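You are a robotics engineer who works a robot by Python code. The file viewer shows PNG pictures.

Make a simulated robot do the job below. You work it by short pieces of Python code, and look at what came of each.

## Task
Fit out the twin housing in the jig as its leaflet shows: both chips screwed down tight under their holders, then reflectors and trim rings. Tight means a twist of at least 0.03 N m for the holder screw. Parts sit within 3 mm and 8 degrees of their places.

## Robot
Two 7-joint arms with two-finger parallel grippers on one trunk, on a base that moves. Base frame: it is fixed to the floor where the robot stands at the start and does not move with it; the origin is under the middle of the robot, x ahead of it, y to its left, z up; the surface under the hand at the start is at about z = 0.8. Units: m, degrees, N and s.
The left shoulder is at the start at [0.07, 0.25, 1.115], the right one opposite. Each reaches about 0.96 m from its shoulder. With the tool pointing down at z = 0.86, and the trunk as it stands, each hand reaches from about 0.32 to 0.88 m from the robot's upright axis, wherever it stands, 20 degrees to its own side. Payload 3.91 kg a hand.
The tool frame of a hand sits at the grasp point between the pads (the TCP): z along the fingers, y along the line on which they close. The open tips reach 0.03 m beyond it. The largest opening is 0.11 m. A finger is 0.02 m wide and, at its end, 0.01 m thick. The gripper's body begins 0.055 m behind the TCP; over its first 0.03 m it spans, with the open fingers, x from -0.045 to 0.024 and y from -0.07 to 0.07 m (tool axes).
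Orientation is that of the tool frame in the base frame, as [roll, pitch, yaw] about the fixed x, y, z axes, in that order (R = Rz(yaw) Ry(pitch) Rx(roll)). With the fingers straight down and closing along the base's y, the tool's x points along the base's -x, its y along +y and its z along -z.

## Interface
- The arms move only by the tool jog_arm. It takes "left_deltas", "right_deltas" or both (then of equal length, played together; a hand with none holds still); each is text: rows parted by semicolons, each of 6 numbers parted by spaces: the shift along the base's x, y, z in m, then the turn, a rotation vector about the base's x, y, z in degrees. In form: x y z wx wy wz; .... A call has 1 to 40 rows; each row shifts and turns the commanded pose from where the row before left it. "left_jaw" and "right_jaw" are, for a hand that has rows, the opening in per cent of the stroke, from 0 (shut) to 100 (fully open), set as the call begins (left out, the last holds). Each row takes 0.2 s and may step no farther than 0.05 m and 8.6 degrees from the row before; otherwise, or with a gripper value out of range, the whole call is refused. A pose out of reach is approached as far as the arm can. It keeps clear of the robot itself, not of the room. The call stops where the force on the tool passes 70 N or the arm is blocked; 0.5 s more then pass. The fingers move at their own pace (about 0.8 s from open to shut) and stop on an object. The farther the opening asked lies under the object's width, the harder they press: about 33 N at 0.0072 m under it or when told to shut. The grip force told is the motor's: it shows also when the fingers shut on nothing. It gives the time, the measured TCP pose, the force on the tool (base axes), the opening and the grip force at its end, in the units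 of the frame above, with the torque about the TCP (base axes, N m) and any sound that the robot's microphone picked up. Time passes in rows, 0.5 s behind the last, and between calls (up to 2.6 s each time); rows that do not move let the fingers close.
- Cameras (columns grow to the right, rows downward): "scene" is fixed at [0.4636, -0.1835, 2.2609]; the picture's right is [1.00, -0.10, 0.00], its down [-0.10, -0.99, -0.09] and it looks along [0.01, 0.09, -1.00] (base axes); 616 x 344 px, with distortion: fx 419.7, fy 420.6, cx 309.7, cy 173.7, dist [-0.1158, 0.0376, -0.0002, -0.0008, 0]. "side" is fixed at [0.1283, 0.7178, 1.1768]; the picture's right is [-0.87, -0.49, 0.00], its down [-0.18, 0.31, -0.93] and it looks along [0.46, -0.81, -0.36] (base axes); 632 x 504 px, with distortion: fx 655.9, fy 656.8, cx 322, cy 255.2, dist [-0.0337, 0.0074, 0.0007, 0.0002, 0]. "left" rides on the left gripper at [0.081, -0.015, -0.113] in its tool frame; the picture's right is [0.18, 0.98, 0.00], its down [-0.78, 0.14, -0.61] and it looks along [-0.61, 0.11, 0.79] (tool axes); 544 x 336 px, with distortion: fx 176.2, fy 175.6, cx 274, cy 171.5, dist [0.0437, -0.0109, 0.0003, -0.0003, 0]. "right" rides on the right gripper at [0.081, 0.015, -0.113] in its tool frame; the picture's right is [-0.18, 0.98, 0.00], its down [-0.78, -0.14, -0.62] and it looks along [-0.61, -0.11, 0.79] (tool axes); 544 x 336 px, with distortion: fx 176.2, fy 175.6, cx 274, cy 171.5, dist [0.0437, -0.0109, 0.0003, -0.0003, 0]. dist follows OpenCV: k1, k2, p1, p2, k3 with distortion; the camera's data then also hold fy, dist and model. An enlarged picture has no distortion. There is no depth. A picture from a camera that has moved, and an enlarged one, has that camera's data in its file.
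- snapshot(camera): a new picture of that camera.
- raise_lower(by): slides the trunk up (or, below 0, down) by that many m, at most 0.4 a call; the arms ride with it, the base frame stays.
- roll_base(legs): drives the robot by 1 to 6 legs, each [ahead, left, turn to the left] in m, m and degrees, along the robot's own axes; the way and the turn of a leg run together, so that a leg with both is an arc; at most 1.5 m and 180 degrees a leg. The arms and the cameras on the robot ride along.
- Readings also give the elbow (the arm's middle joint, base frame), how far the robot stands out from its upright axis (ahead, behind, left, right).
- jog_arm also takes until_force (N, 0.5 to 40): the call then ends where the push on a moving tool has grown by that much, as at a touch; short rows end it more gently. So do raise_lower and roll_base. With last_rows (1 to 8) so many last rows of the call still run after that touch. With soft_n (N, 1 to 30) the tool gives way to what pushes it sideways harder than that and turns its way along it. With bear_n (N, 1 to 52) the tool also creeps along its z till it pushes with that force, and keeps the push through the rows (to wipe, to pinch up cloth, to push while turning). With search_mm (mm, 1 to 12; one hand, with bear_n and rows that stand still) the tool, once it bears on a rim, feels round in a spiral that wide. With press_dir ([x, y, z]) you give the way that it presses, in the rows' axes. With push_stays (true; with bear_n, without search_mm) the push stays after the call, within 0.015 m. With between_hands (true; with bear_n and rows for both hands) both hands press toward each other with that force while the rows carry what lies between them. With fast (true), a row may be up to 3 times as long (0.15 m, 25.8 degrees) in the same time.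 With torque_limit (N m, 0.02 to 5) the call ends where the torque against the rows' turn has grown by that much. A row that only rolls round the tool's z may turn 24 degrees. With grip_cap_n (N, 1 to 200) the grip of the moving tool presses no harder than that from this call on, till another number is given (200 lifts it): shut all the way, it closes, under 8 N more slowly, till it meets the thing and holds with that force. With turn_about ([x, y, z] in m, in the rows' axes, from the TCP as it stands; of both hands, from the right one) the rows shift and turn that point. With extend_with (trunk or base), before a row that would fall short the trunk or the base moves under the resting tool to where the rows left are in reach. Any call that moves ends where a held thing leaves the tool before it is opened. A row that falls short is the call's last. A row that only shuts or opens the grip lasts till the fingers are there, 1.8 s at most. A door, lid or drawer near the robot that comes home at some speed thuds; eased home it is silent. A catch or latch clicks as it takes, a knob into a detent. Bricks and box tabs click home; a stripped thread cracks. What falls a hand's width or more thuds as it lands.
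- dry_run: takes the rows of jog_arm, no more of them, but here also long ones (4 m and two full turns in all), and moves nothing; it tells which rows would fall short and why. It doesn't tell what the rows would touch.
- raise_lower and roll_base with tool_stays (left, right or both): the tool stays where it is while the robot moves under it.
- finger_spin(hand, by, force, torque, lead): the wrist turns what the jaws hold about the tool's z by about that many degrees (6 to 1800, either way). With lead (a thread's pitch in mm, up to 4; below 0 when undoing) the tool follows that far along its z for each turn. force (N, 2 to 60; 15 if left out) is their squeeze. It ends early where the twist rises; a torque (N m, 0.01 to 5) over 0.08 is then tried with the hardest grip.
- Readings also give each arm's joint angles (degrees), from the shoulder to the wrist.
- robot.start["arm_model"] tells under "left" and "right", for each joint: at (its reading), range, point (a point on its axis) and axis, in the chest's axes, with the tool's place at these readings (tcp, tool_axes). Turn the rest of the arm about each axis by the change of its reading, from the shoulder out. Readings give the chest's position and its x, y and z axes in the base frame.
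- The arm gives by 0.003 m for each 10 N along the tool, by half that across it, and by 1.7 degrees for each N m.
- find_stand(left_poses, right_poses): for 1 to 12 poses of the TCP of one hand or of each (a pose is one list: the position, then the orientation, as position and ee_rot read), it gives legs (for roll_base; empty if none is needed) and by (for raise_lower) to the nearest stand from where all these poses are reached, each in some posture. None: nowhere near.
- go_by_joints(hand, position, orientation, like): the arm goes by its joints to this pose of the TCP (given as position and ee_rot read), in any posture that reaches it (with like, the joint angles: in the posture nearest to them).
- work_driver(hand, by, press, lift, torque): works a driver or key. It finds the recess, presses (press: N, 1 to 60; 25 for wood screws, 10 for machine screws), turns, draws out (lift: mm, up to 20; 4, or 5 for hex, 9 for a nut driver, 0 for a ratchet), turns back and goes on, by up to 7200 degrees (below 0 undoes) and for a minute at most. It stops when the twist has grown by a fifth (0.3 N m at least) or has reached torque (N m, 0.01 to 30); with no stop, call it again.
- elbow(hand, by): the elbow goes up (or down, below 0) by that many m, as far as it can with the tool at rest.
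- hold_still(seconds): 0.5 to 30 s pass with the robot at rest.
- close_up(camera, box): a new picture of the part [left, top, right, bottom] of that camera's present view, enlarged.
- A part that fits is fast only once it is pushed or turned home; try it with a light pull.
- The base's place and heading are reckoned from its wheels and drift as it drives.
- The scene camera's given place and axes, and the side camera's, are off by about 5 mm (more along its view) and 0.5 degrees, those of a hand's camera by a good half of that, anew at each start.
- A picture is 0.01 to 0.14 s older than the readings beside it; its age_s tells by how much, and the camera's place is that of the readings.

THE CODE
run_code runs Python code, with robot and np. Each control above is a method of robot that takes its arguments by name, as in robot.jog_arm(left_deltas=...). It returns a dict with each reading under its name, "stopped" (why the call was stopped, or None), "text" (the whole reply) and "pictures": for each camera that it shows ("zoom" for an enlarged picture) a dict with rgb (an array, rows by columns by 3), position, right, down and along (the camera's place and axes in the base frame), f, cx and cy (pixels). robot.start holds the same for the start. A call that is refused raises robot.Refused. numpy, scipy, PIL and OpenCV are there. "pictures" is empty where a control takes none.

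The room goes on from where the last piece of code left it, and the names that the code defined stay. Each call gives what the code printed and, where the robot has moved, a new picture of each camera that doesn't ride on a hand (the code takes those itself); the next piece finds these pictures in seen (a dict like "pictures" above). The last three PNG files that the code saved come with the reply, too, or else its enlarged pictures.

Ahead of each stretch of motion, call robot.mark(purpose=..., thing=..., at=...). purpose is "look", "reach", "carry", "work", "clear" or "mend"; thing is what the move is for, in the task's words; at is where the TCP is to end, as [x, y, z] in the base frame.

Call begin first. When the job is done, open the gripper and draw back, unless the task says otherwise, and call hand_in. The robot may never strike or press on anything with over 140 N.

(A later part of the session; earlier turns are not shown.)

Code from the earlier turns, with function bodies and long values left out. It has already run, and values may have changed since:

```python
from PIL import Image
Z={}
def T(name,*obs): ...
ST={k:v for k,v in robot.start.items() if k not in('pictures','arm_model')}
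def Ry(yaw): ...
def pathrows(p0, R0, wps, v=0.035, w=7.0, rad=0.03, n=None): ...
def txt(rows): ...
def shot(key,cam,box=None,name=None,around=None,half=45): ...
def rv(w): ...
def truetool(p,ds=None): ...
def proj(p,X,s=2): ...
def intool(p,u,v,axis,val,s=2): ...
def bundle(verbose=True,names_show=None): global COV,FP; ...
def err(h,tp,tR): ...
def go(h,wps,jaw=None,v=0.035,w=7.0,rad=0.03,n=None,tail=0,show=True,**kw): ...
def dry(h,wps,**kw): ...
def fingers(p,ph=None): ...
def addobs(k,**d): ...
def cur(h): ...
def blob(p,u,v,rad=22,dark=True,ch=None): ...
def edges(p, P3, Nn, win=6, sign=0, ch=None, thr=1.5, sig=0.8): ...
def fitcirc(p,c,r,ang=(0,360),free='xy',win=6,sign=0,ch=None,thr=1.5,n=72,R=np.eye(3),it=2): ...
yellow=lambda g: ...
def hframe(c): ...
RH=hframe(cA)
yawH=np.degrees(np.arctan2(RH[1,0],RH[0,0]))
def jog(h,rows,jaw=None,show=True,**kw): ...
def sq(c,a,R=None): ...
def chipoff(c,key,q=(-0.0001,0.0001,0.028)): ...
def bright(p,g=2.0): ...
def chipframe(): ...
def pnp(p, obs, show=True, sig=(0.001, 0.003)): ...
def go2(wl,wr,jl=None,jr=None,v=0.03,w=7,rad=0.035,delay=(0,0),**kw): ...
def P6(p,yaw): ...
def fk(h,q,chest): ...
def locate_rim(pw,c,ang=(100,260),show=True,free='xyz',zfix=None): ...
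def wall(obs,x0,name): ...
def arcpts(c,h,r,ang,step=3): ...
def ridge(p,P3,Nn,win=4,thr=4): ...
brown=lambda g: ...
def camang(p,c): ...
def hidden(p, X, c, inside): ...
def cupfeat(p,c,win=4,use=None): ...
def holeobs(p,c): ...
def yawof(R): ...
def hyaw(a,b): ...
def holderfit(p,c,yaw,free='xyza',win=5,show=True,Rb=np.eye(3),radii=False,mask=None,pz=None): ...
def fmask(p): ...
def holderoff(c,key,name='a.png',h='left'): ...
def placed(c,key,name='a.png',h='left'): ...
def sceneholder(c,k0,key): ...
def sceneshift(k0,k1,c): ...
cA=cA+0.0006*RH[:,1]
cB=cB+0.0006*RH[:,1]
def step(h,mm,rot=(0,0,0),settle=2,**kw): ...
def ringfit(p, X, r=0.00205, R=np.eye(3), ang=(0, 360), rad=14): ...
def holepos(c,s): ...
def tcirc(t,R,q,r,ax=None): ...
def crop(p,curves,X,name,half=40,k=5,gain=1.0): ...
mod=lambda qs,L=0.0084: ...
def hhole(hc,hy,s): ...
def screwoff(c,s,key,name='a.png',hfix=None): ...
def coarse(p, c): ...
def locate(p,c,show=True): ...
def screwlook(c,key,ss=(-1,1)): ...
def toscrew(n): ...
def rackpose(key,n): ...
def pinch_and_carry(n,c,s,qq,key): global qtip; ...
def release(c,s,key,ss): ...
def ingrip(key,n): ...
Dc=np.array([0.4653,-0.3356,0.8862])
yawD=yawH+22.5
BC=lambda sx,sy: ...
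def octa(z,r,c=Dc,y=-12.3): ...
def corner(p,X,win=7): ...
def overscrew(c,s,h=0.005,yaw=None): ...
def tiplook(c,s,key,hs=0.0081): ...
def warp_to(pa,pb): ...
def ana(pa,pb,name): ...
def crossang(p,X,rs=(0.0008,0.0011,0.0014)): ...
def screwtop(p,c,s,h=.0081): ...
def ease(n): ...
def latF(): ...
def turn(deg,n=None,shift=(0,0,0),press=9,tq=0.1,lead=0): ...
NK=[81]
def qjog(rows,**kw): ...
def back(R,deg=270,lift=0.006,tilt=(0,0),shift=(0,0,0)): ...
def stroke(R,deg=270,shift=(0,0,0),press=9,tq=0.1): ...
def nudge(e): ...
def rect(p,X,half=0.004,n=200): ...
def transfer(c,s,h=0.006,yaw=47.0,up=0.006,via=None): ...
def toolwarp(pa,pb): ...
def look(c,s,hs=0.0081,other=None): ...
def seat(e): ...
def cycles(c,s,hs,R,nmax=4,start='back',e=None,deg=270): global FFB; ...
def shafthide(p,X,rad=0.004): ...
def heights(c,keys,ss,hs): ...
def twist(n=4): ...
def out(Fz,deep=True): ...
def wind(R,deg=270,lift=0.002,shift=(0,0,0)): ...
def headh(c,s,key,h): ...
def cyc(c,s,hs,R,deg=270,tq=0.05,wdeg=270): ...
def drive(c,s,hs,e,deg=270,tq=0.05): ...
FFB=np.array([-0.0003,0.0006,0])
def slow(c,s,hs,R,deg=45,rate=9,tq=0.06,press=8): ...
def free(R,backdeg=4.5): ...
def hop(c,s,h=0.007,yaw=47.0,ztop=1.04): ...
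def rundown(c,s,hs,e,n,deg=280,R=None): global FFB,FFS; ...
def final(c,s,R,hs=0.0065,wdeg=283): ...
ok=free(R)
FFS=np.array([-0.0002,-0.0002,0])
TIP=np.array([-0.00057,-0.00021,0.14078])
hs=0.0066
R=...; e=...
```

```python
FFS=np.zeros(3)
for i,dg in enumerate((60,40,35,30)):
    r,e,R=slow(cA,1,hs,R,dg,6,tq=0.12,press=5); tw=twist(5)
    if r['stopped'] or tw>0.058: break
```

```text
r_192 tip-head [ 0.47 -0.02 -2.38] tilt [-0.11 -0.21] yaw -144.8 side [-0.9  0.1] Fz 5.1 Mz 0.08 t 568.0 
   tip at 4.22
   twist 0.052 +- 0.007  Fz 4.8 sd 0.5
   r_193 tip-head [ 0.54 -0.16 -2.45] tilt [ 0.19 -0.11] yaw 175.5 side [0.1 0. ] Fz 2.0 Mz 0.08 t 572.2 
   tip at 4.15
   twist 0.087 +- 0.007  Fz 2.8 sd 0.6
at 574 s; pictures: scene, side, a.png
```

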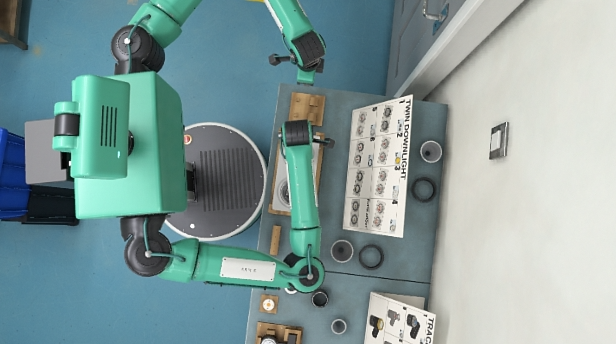

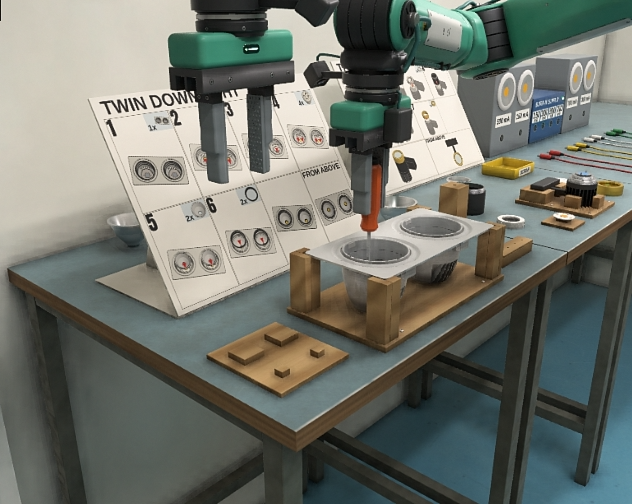

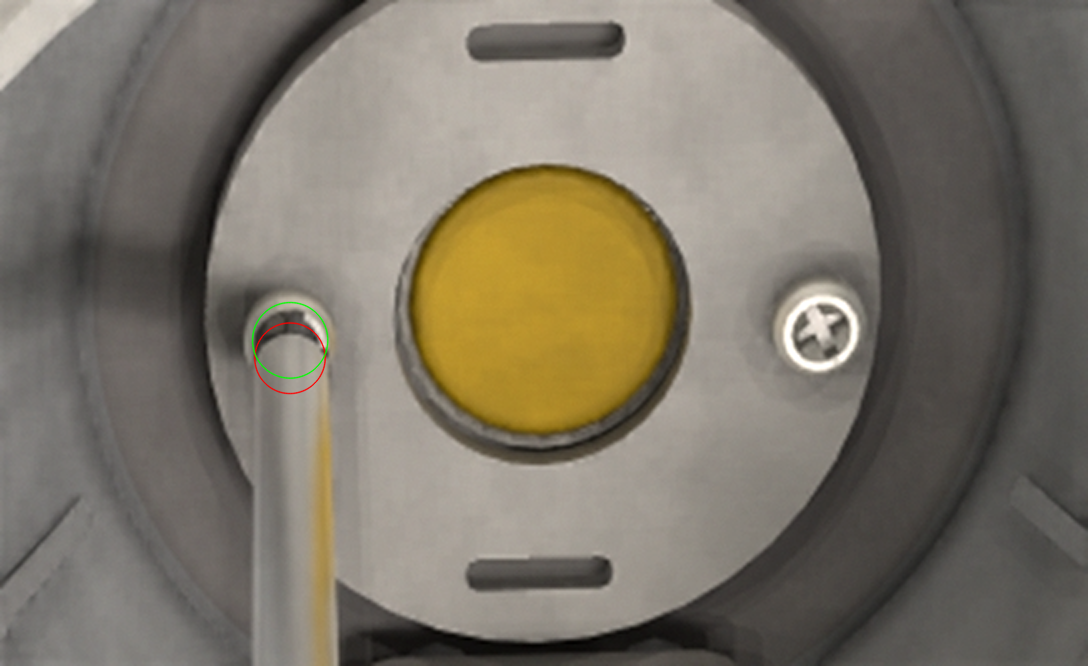

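```python
robot.mark(purpose='clear',thing='holder screw',at=[float(x) for x in cur('right')[0]+[0,0,0.003]])
ok=free(R,5.5); e,t,R=look(cA,1,hs)
if ok and e[2]>-0.001:
    p0,R0=cur('right'); turnby=(yawD-yawof(R0))%360; Rr=Ry(yawD); tg=Dc+[0,0,0.007]-Rr@TIP; I=np.eye(3)
    rows=pathrows(p0,I,[([p0[0],p0[1],1.052],I),([tg[0],tg[1],1.055],I),(tg,I)],v=0.028,rad=0.02)
    n=len(rows); wt=np.ones(n); wt[0]=0; wt[1]=.6; wt[-1]=0; wt[-2]=.5; wt/=wt.sum(); rows[:,5]=turnby*wt
    tl=np.degrees(R0[:2,2]); rows[1,3:5]=[-tl[1],tl[0]]; print(n,rows[:,5].max()); print(np.round(p0+np.cumsum(rows[:,:3],0)-[0,0,0.1408],3).tolist())
    rows=np.vstack([rows,np.zeros((2,6))]); dr=robot.dry_run(right_deltas=txt(rows))['text']; print(dr)
    if 'every row' in dr:
        robot.mark(purpose='carry',thing='screwdriver',at=[float(Dc[0]),float(Dc[1]),0.943])
        jog('right',rows,fast=True)
        p=shot('r_200','right',around=Dc,half=30,name='a.png'); ps=shot('s_200','side',around=Dc+[0,0,0.008],half=20,name='b.png')
        pc=shot('scene_h200','scene',around=(cA+cB)/2,half=66,name='c.png')
```

```text
lifted, Fz -0.3 Mz 0.02 [179.9, -0.1, 0.3]
   r_194 tip-head [ 0.21 -0.06 -1.5 ] tilt [ 0.06 -0.2 ] yaw -179.8 side [-0.1  0. ] Fz -0.3 Mz 0.02 t 574.8
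at 575 s; pictures: scene, side, a.png
```

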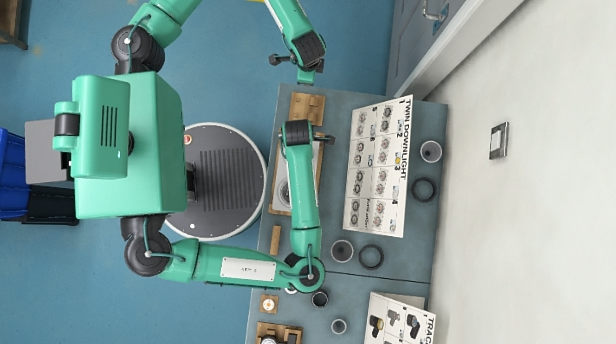

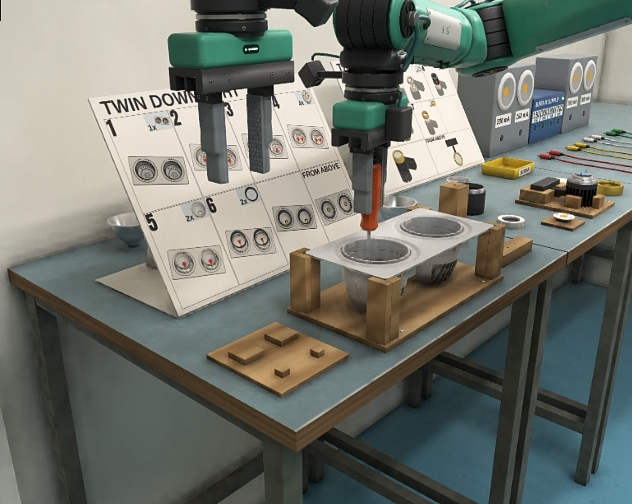

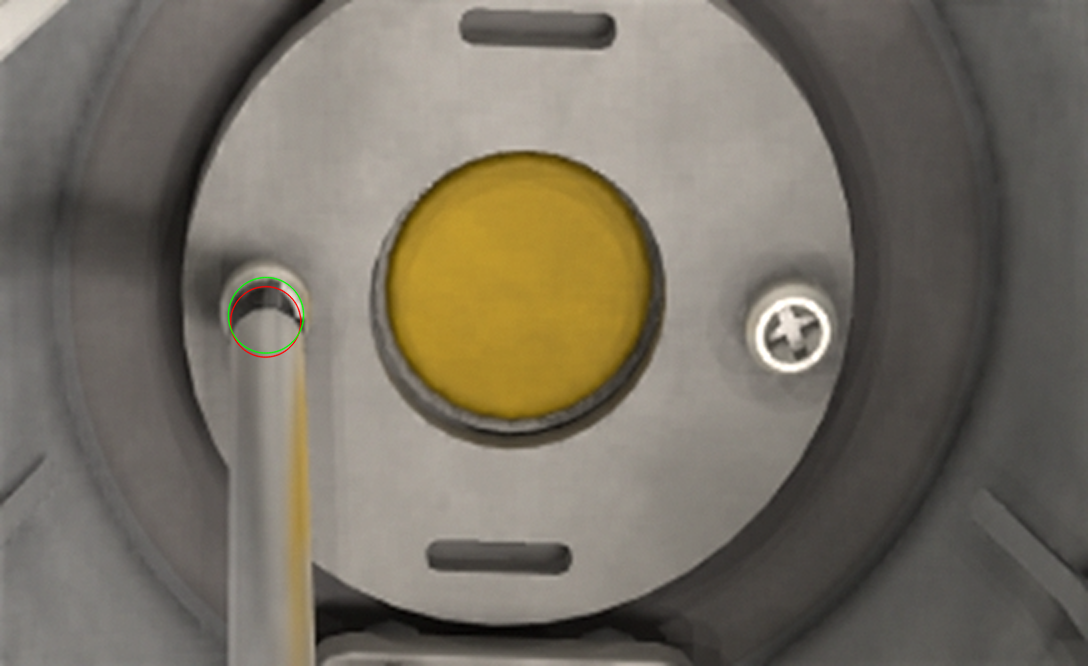

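```python
qjog([[0,0,0.003,0,0,0],[0]*6]); print(ST['right_force'])
if ST['right_force'][2]>-1.9:
    p0,R0=cur('right'); turnby=(yawD-yawof(R0))%360; Rr=Ry(yawD); tg=Dc+[0,0,0.007]-Rr@TIP; I=np.eye(3)
    rows=pathrows(p0,I,[([p0[0],p0[1],1.052],I),([tg[0],tg[1],1.055],I),(tg,I)],v=0.028,rad=0.02)
    n=len(rows); wt=np.ones(n); wt[0]=0; wt[1]=.6; wt[-1]=0; wt[-2]=.5; wt/=wt.sum(); rows[:,5]=turnby*wt
    tl=np.degrees(R0[:2,2]); rows[1,3:5]=[-tl[1],tl[0]]; print(n,rows[:,5].max()); print(np.round(p0+np.cumsum(rows[:,:3],0)-[0,0,0.1408],3).tolist())
    rows=np.vstack([rows,np.zeros((2,6))]); dr=robot.dry_run(right_deltas=txt(rows))['text']; print(dr)
    if 'every row' in dr:
        robot.mark(purpose='carry',thing='screwdriver',at=[float(Dc[0]),float(Dc[1]),0.943])
        jog('right',rows,fast=True)
        p=shot('r_200','right',around=Dc,half=30,name='a.png'); ps=shot('s_200','side',around=Dc+[0,0,0.008],half=20,name='b.png')
        pc=shot('scene_h200','scene',around=(cA+cB)/2,half=66,name='c.png')
```

```text
[-0.5, 0.2, 0.0]
19 11.804606822529035
[[0.457, 0.024, 0.845], [0.457, 0.024, 0.866], [0.457, 0.024, 0.892], [0.457, 0.014, 0.909], [0.457, -0.011, 0.911], [0.458, -0.037, 0.912], [0.459, -0.064, 0.912], [0.459, -0.09, 0.912], [0.46, -0.117, 0.912], [0.46, -0.144, 0.913], [0.461, -0.17, 0.913], [0.462, -0.197, 0.913], [0.462, -0.223, 0.913], [0.463, -0.25, 0.913], [0.463, -0.277, 0.914], [0.464, -0.303, 0.914], [0.465, -0.33, 0.914], [0.465, -0.335, 0.901], [0.465, -0.335, 0.893]]
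every row is in reach
right [0.4654, -0.3381, 1.0348] [-179.6, -0.1, -169.6] F [1.4, -0.3, -0.8] M [0.01, 0.01, -0.02] w 0.0248 g 32.9
t 580.4 stopped: None
  >> ["right joints allow a turn about the tool's z of: [310.0, -30.0]"]
at 580 s; pictures: scene, side, a.png, b.png, c.png
```

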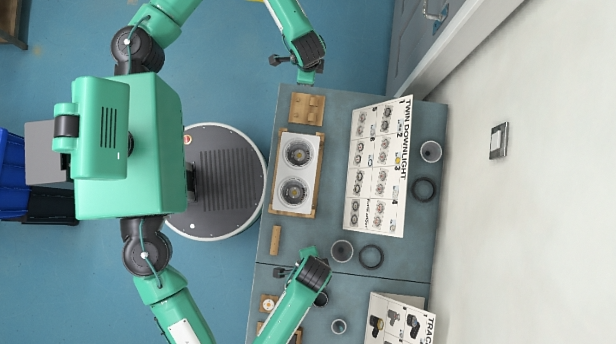

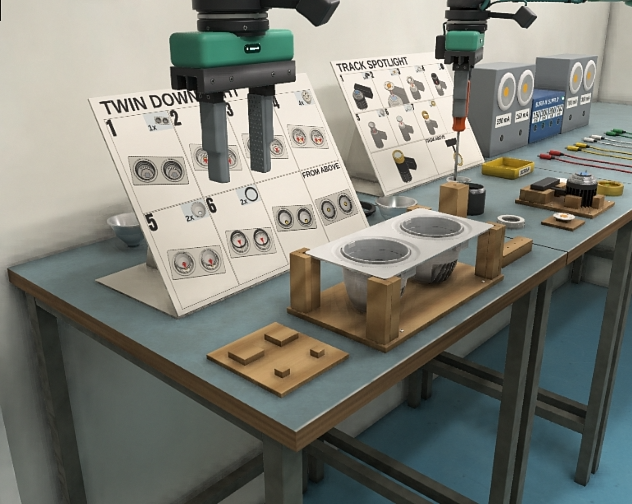

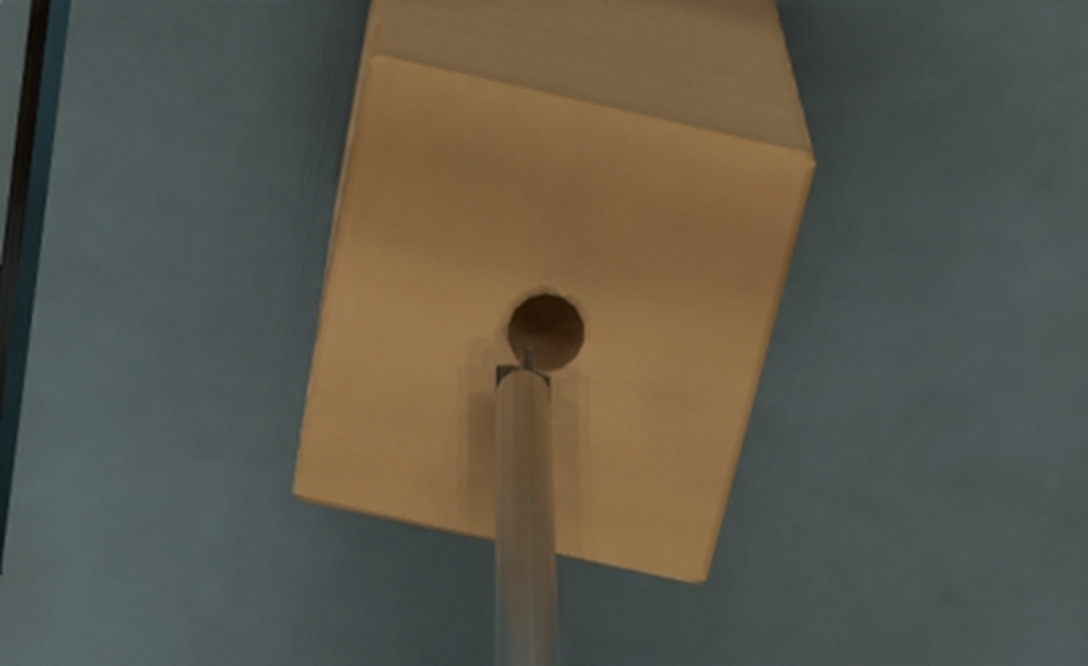

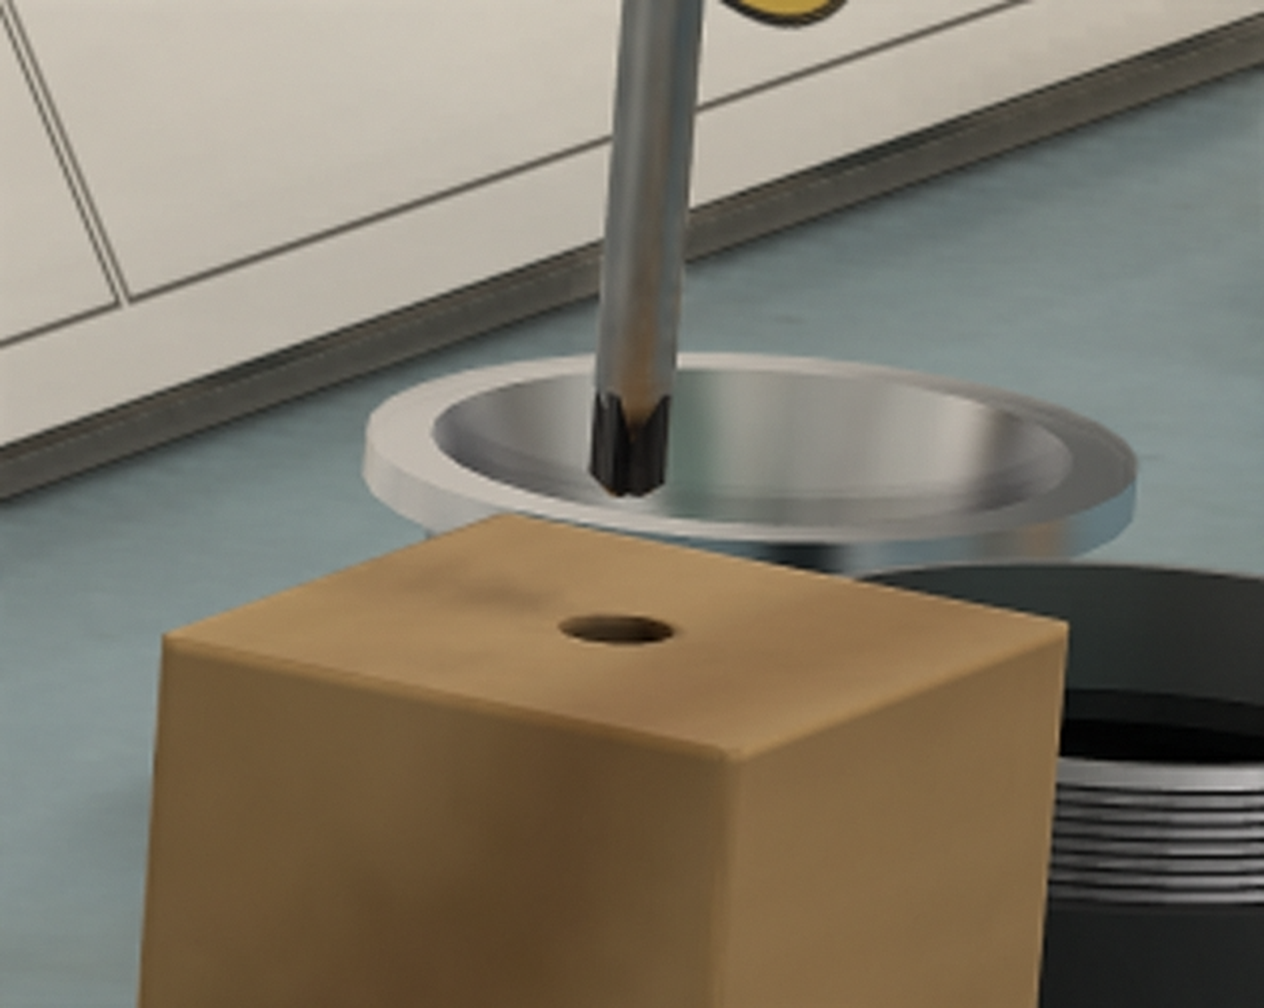

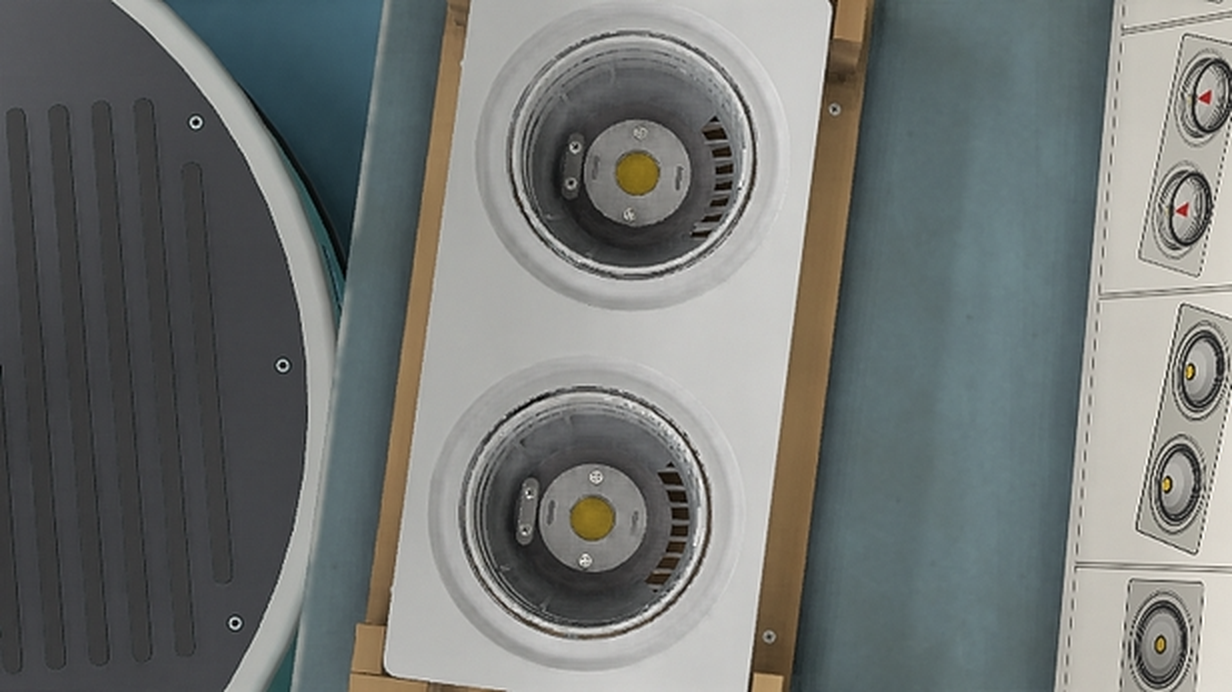

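```python
Hh=T('hole',('r_200',546.5,332),('s_200',617.5,629.5)); Sh=T('shoulder',('r_200',523.5,372),('s_200',628,478))
t,R=truetool(Z['r_200']); print('tip in tool',R.T@(Sh-t)*1000,'tilt',np.degrees(R[:2,2]),'offset',(Sh-Hh)*1000)
tl=np.degrees(R[:2,2]); d=Hh-Sh; d[2]+=0.003
qjog([list(d*.5)+[-tl[1],tl[0],0],list(d*.5)+[0,0,0],[0]*6],turn_about=[float(x) for x in R@TIP])
p=shot('r_201','right',around=Dc,half=16,name='a.png'); ps=shot('s_201','side',around=Dc+[0,0,0.004],half=12,name='b.png'); print(ST['right_position'],ST['right_ee_rot'])
```

```text
hole [ 0.4652 -0.3352  0.8868] [0.1 0.1]
shoulder [ 0.4658 -0.337   0.8948] [0. 0.]
tip in tool [ -0.2875  -0.0295 139.418 ] tilt [-0.0242 -0.2759] offset [ 0.6078 -1.8591  8.0044]
[0.4668, -0.3366, 1.0303] [179.6, 0.1, -169.7]
at 581 s; pictures: scene, side, a.png, b.png
```

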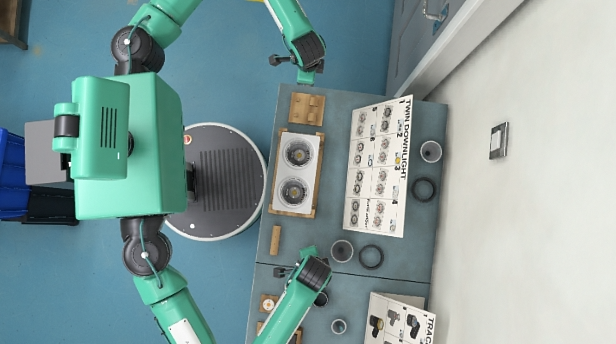

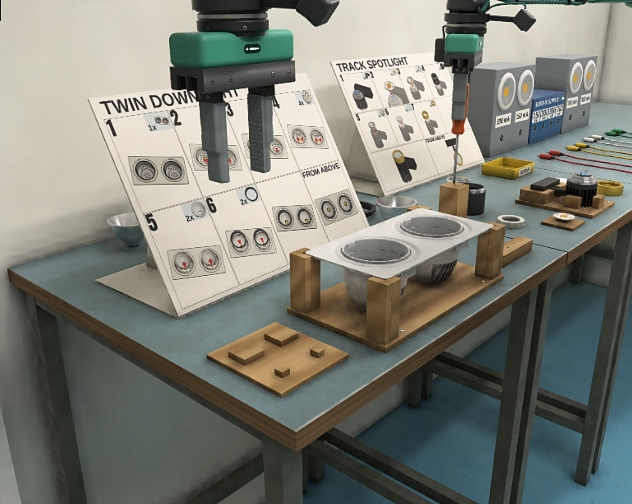

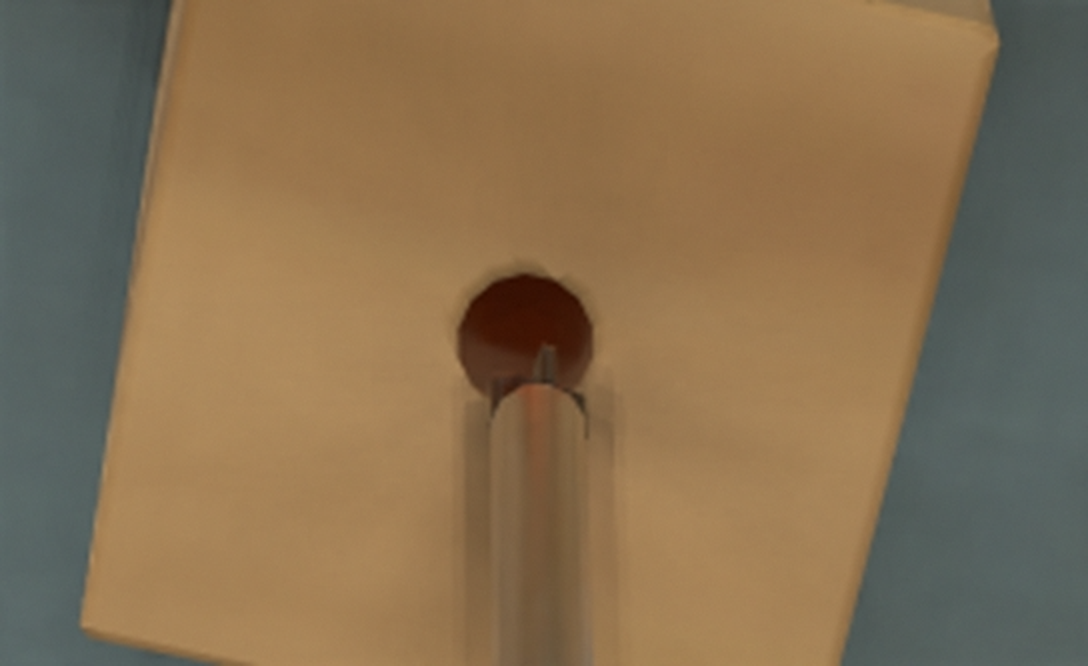

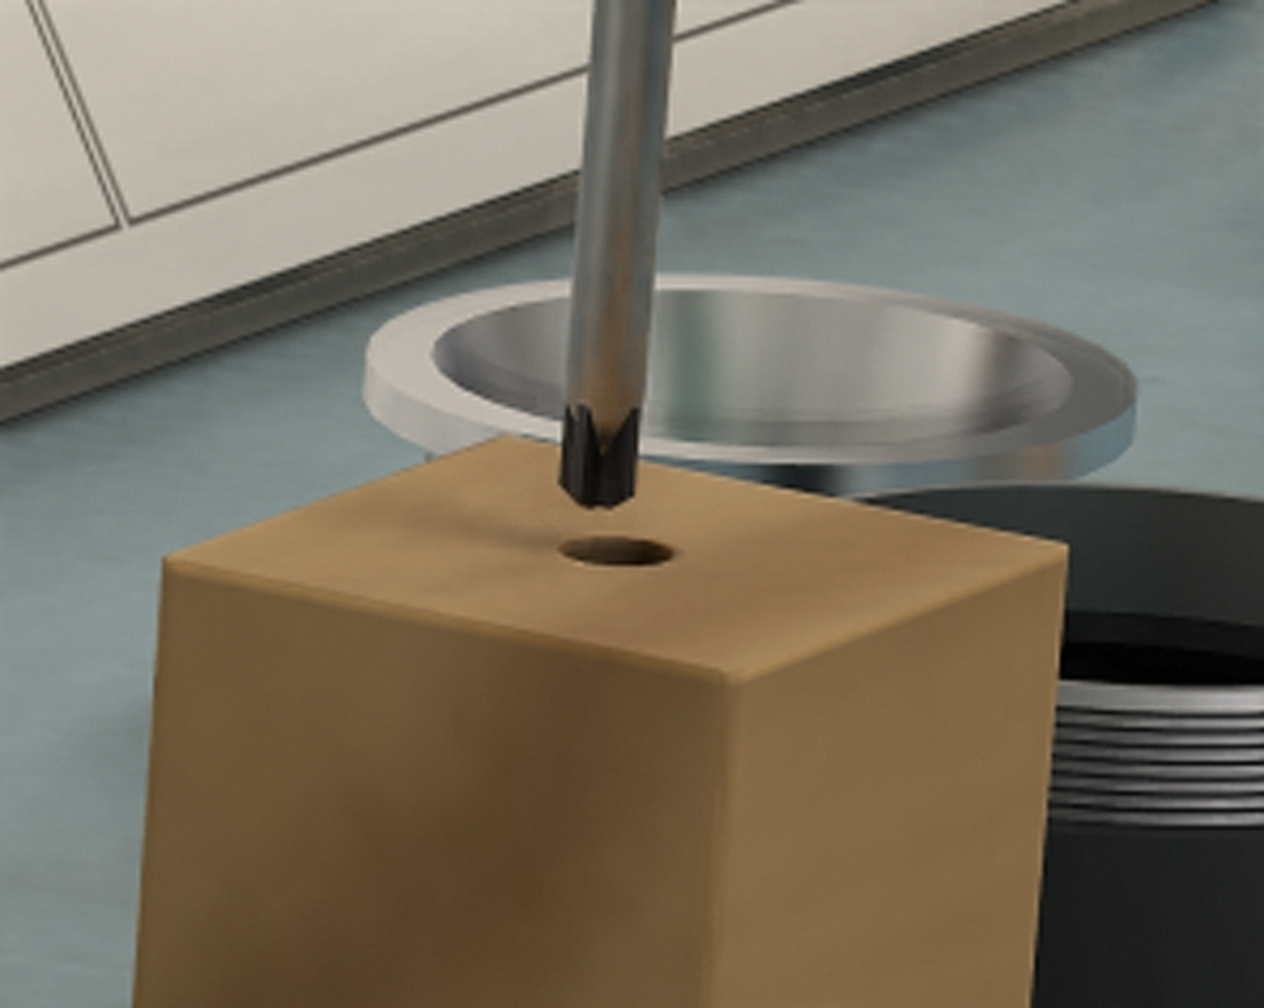

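```python
Hh=T('hole',('r_201',526,341),('s_201',617.5,551)); Sh=T('shoulder',('r_201',539,391),('s_201',597,490)); d=Hh-Sh; print(d*1000)
p0,R0=cur('right')
rows=[[d[0],d[1],-0.0005,0,0,0],[0,0,-.002,0,0,0],[0,0,-.003,0,0,0],[0,0,-.004,0,0,0]]+[[0,0,-.005,0,0,0]]*14+[[0,0,-.003,0,0,0],[0,0,-.002,0,0,0]]+[[0,0,-.001,0,0,0]]*3
print(p0[2]+np.sum(rows,0)[2])
r=jog('right',rows,until_force=4)
p=shot('r_202','right',around=Dc+[0,0,0.02],half=75,name='a.png'); ps=shot('s_202','side',around=Dc+[0,0,0.02],half=30,name='b.png')
```

```text
hole [ 0.4658 -0.3359  0.8868] [0.4 0.4]
shoulder [ 0.467  -0.3353  0.8902] [0.3 0.3]
[-1.1875 -0.5805 -3.4023]
0.9418112405086453
right [0.4635, -0.3361, 0.9435] [179.7, 0.1, -169.6] F [0.4, -0.5, 0.0] M [0.02, -0.04, 0.01] w 0.0248 g 33.0
t 586.2 stopped: None
  >> ["right joints allow a turn about the tool's z of: [310.0, -30.0]"]
at 586 s; pictures: scene, side, a.png, b.png
```

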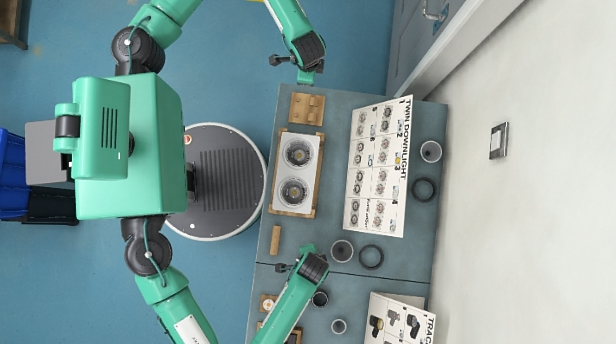

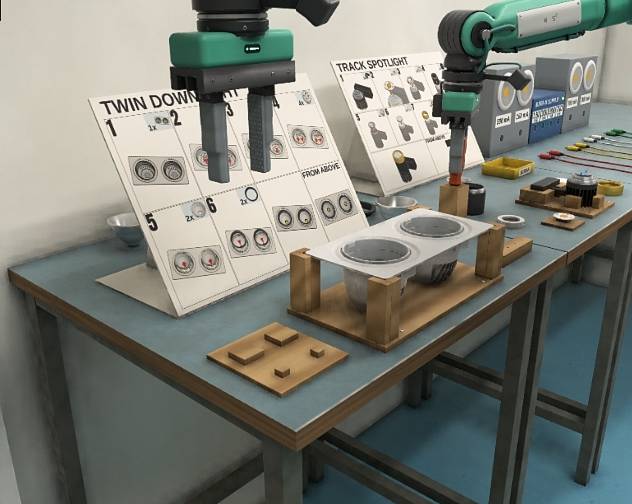

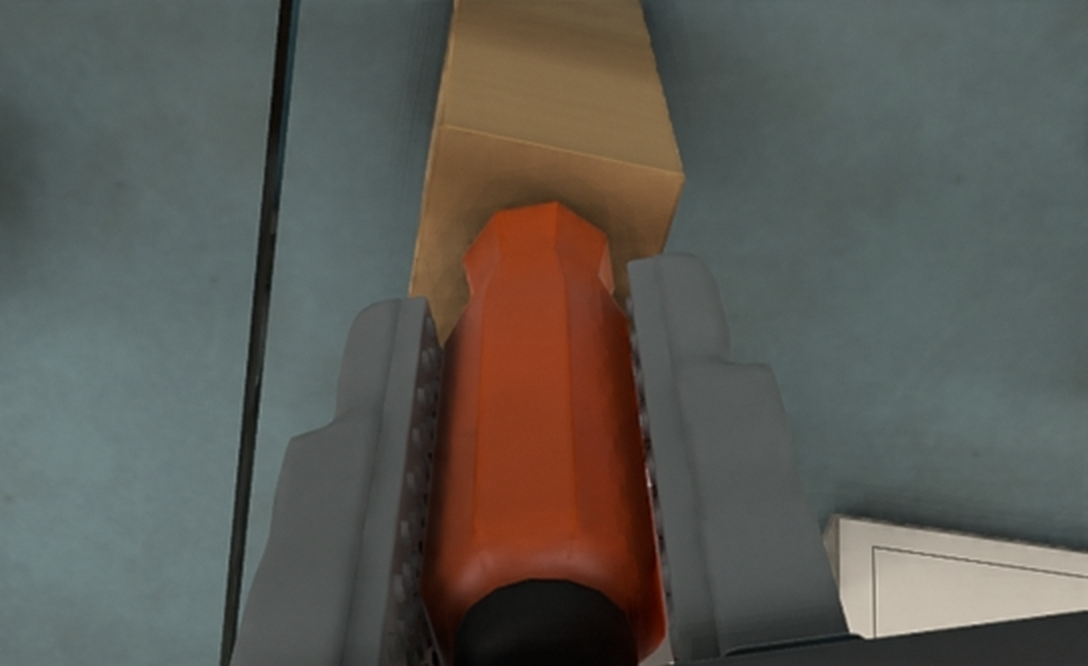

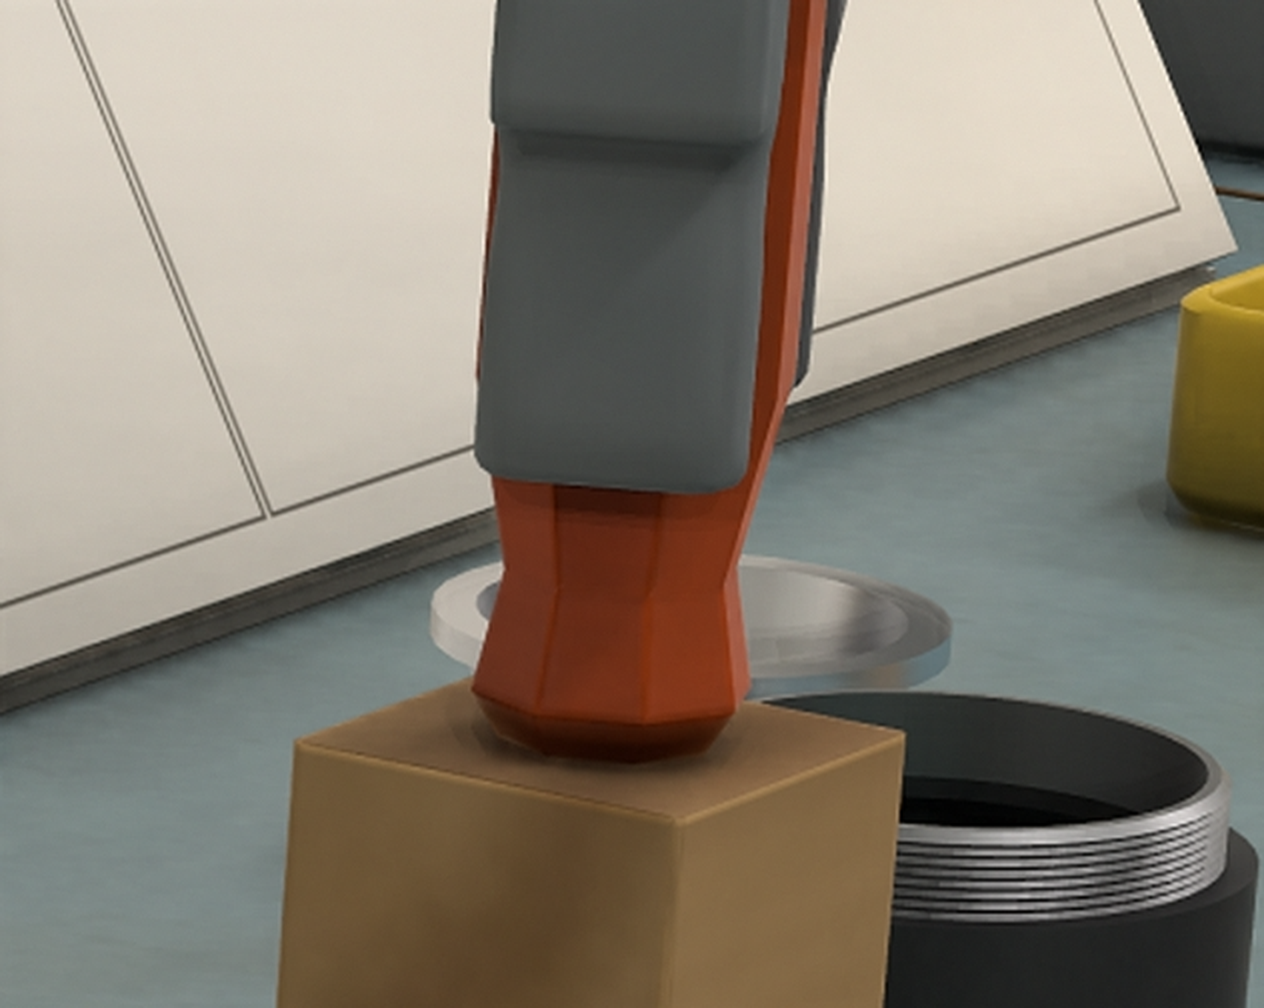

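```python
F1=np.array([0.569,-0.3272,0.8446]); G1=np.array([0.670,-0.3608,0.810]); F2=np.array([0.9075,-0.0207,0.8446]); G2=np.array([0.8776,-0.1473,0.810])
p=shot('s_F1','side',around=F1+[0.03,0,-0.015],half=38,name='a.png')
p=shot('s_F2','side',around=F2+[0,0,-0.02],half=30,name='b.png')
p=shot('sc_F1','scene',around=(F1+G1)/2,half=40,name='c.png')
```

```text
at 586 s; pictures: a.png, b.png, c.png
```

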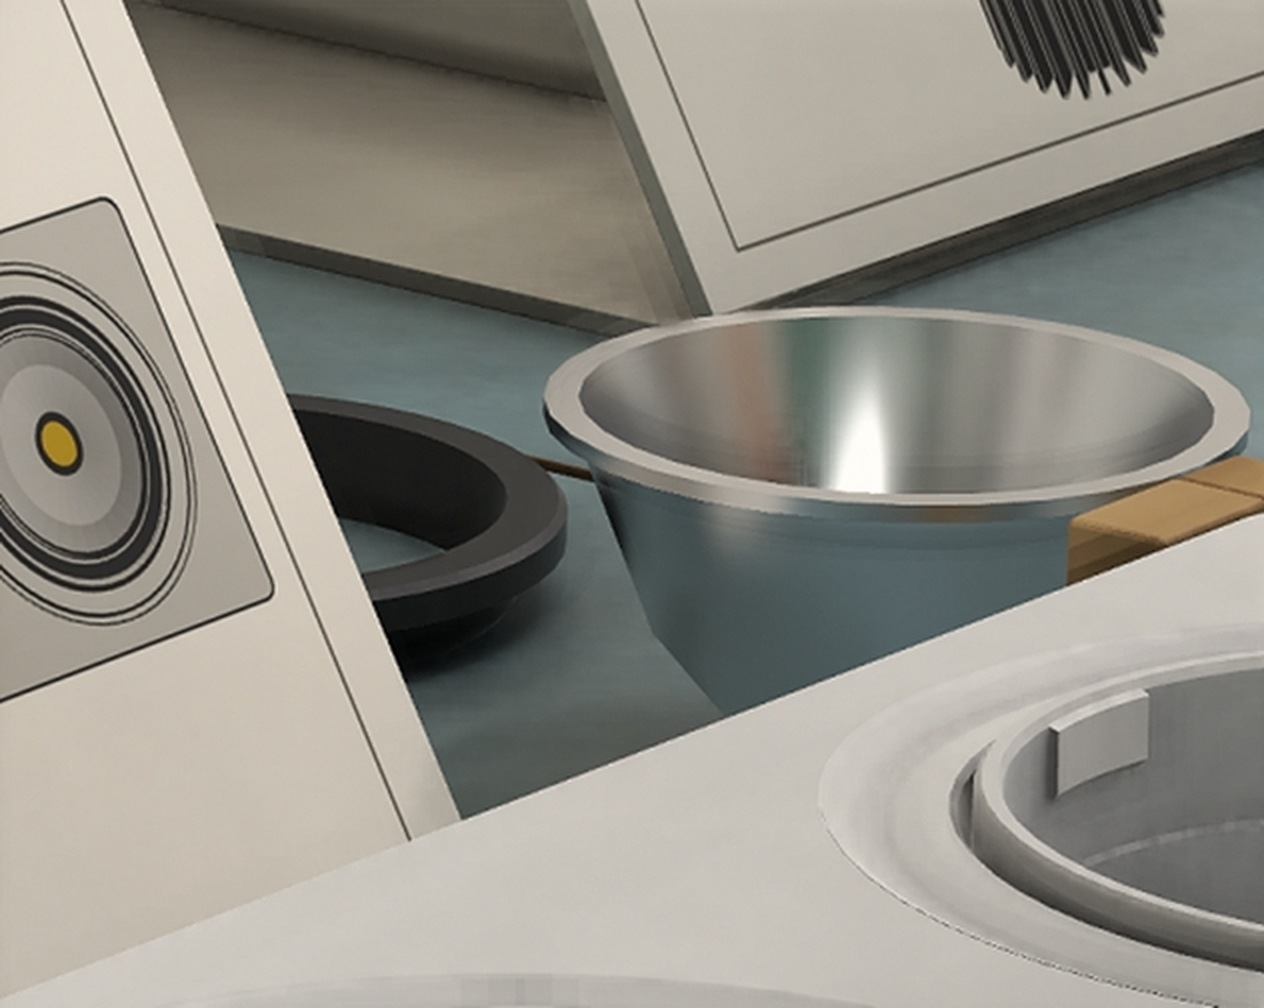

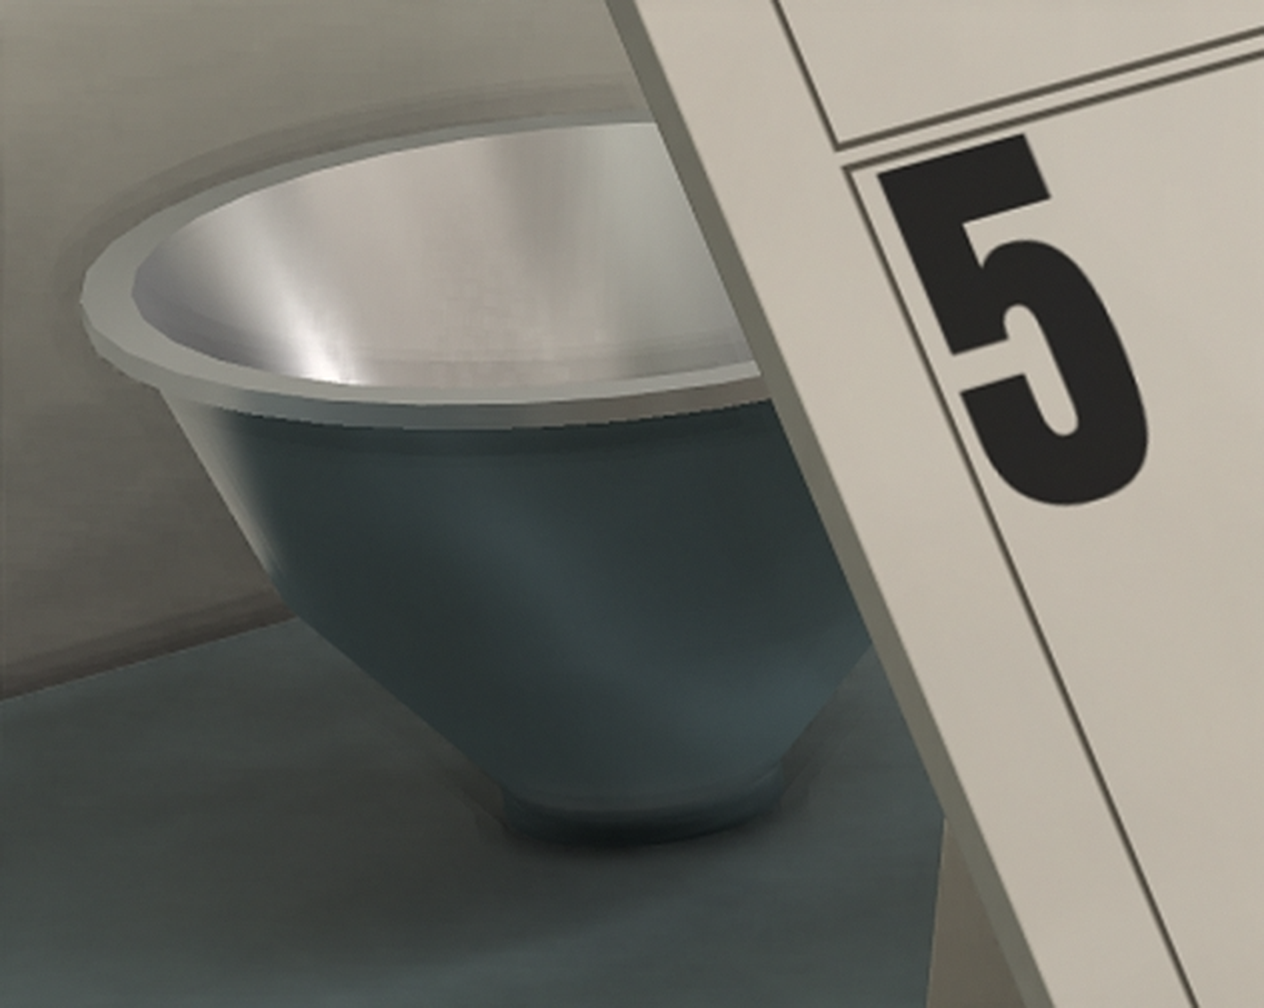

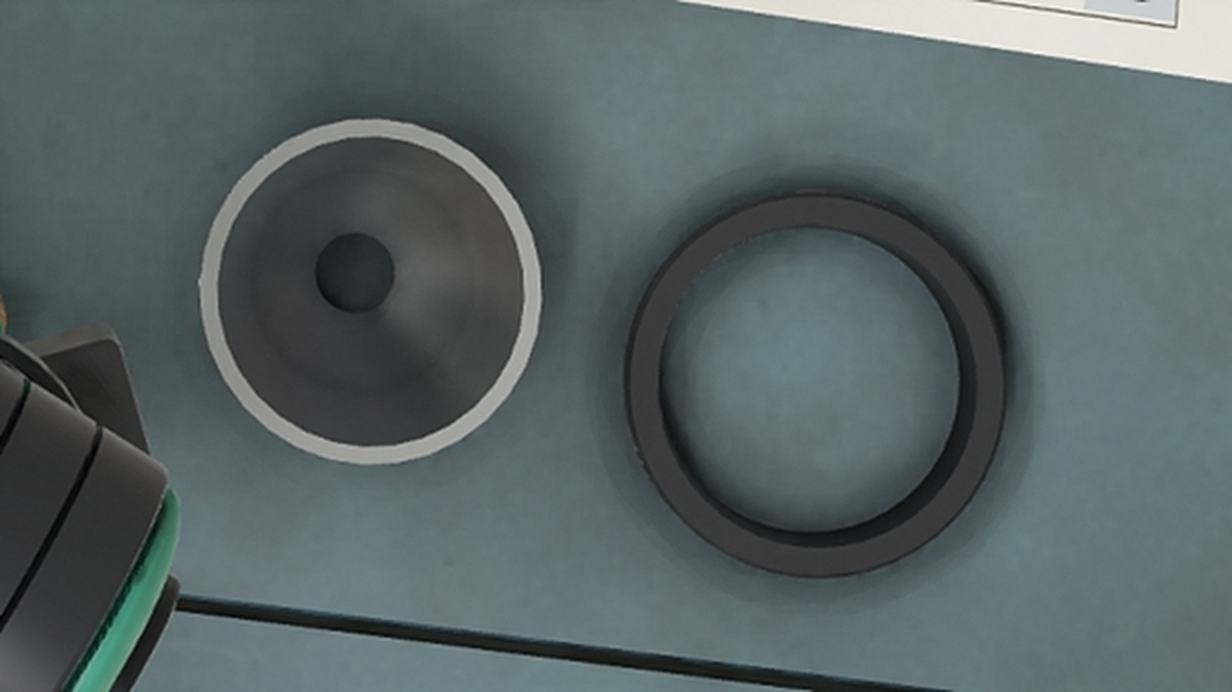

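```python
p=shot('s_L5','side',box=[140,175,290,295],name='a.png')
p=shot('s_L6','side',box=[255,160,375,256],name='b.png')
p=shot('sc_far','scene',box=[330,85,470,250],name='c.png')
```

```text
at 586 s; pictures: a.png, b.png, c.png
```

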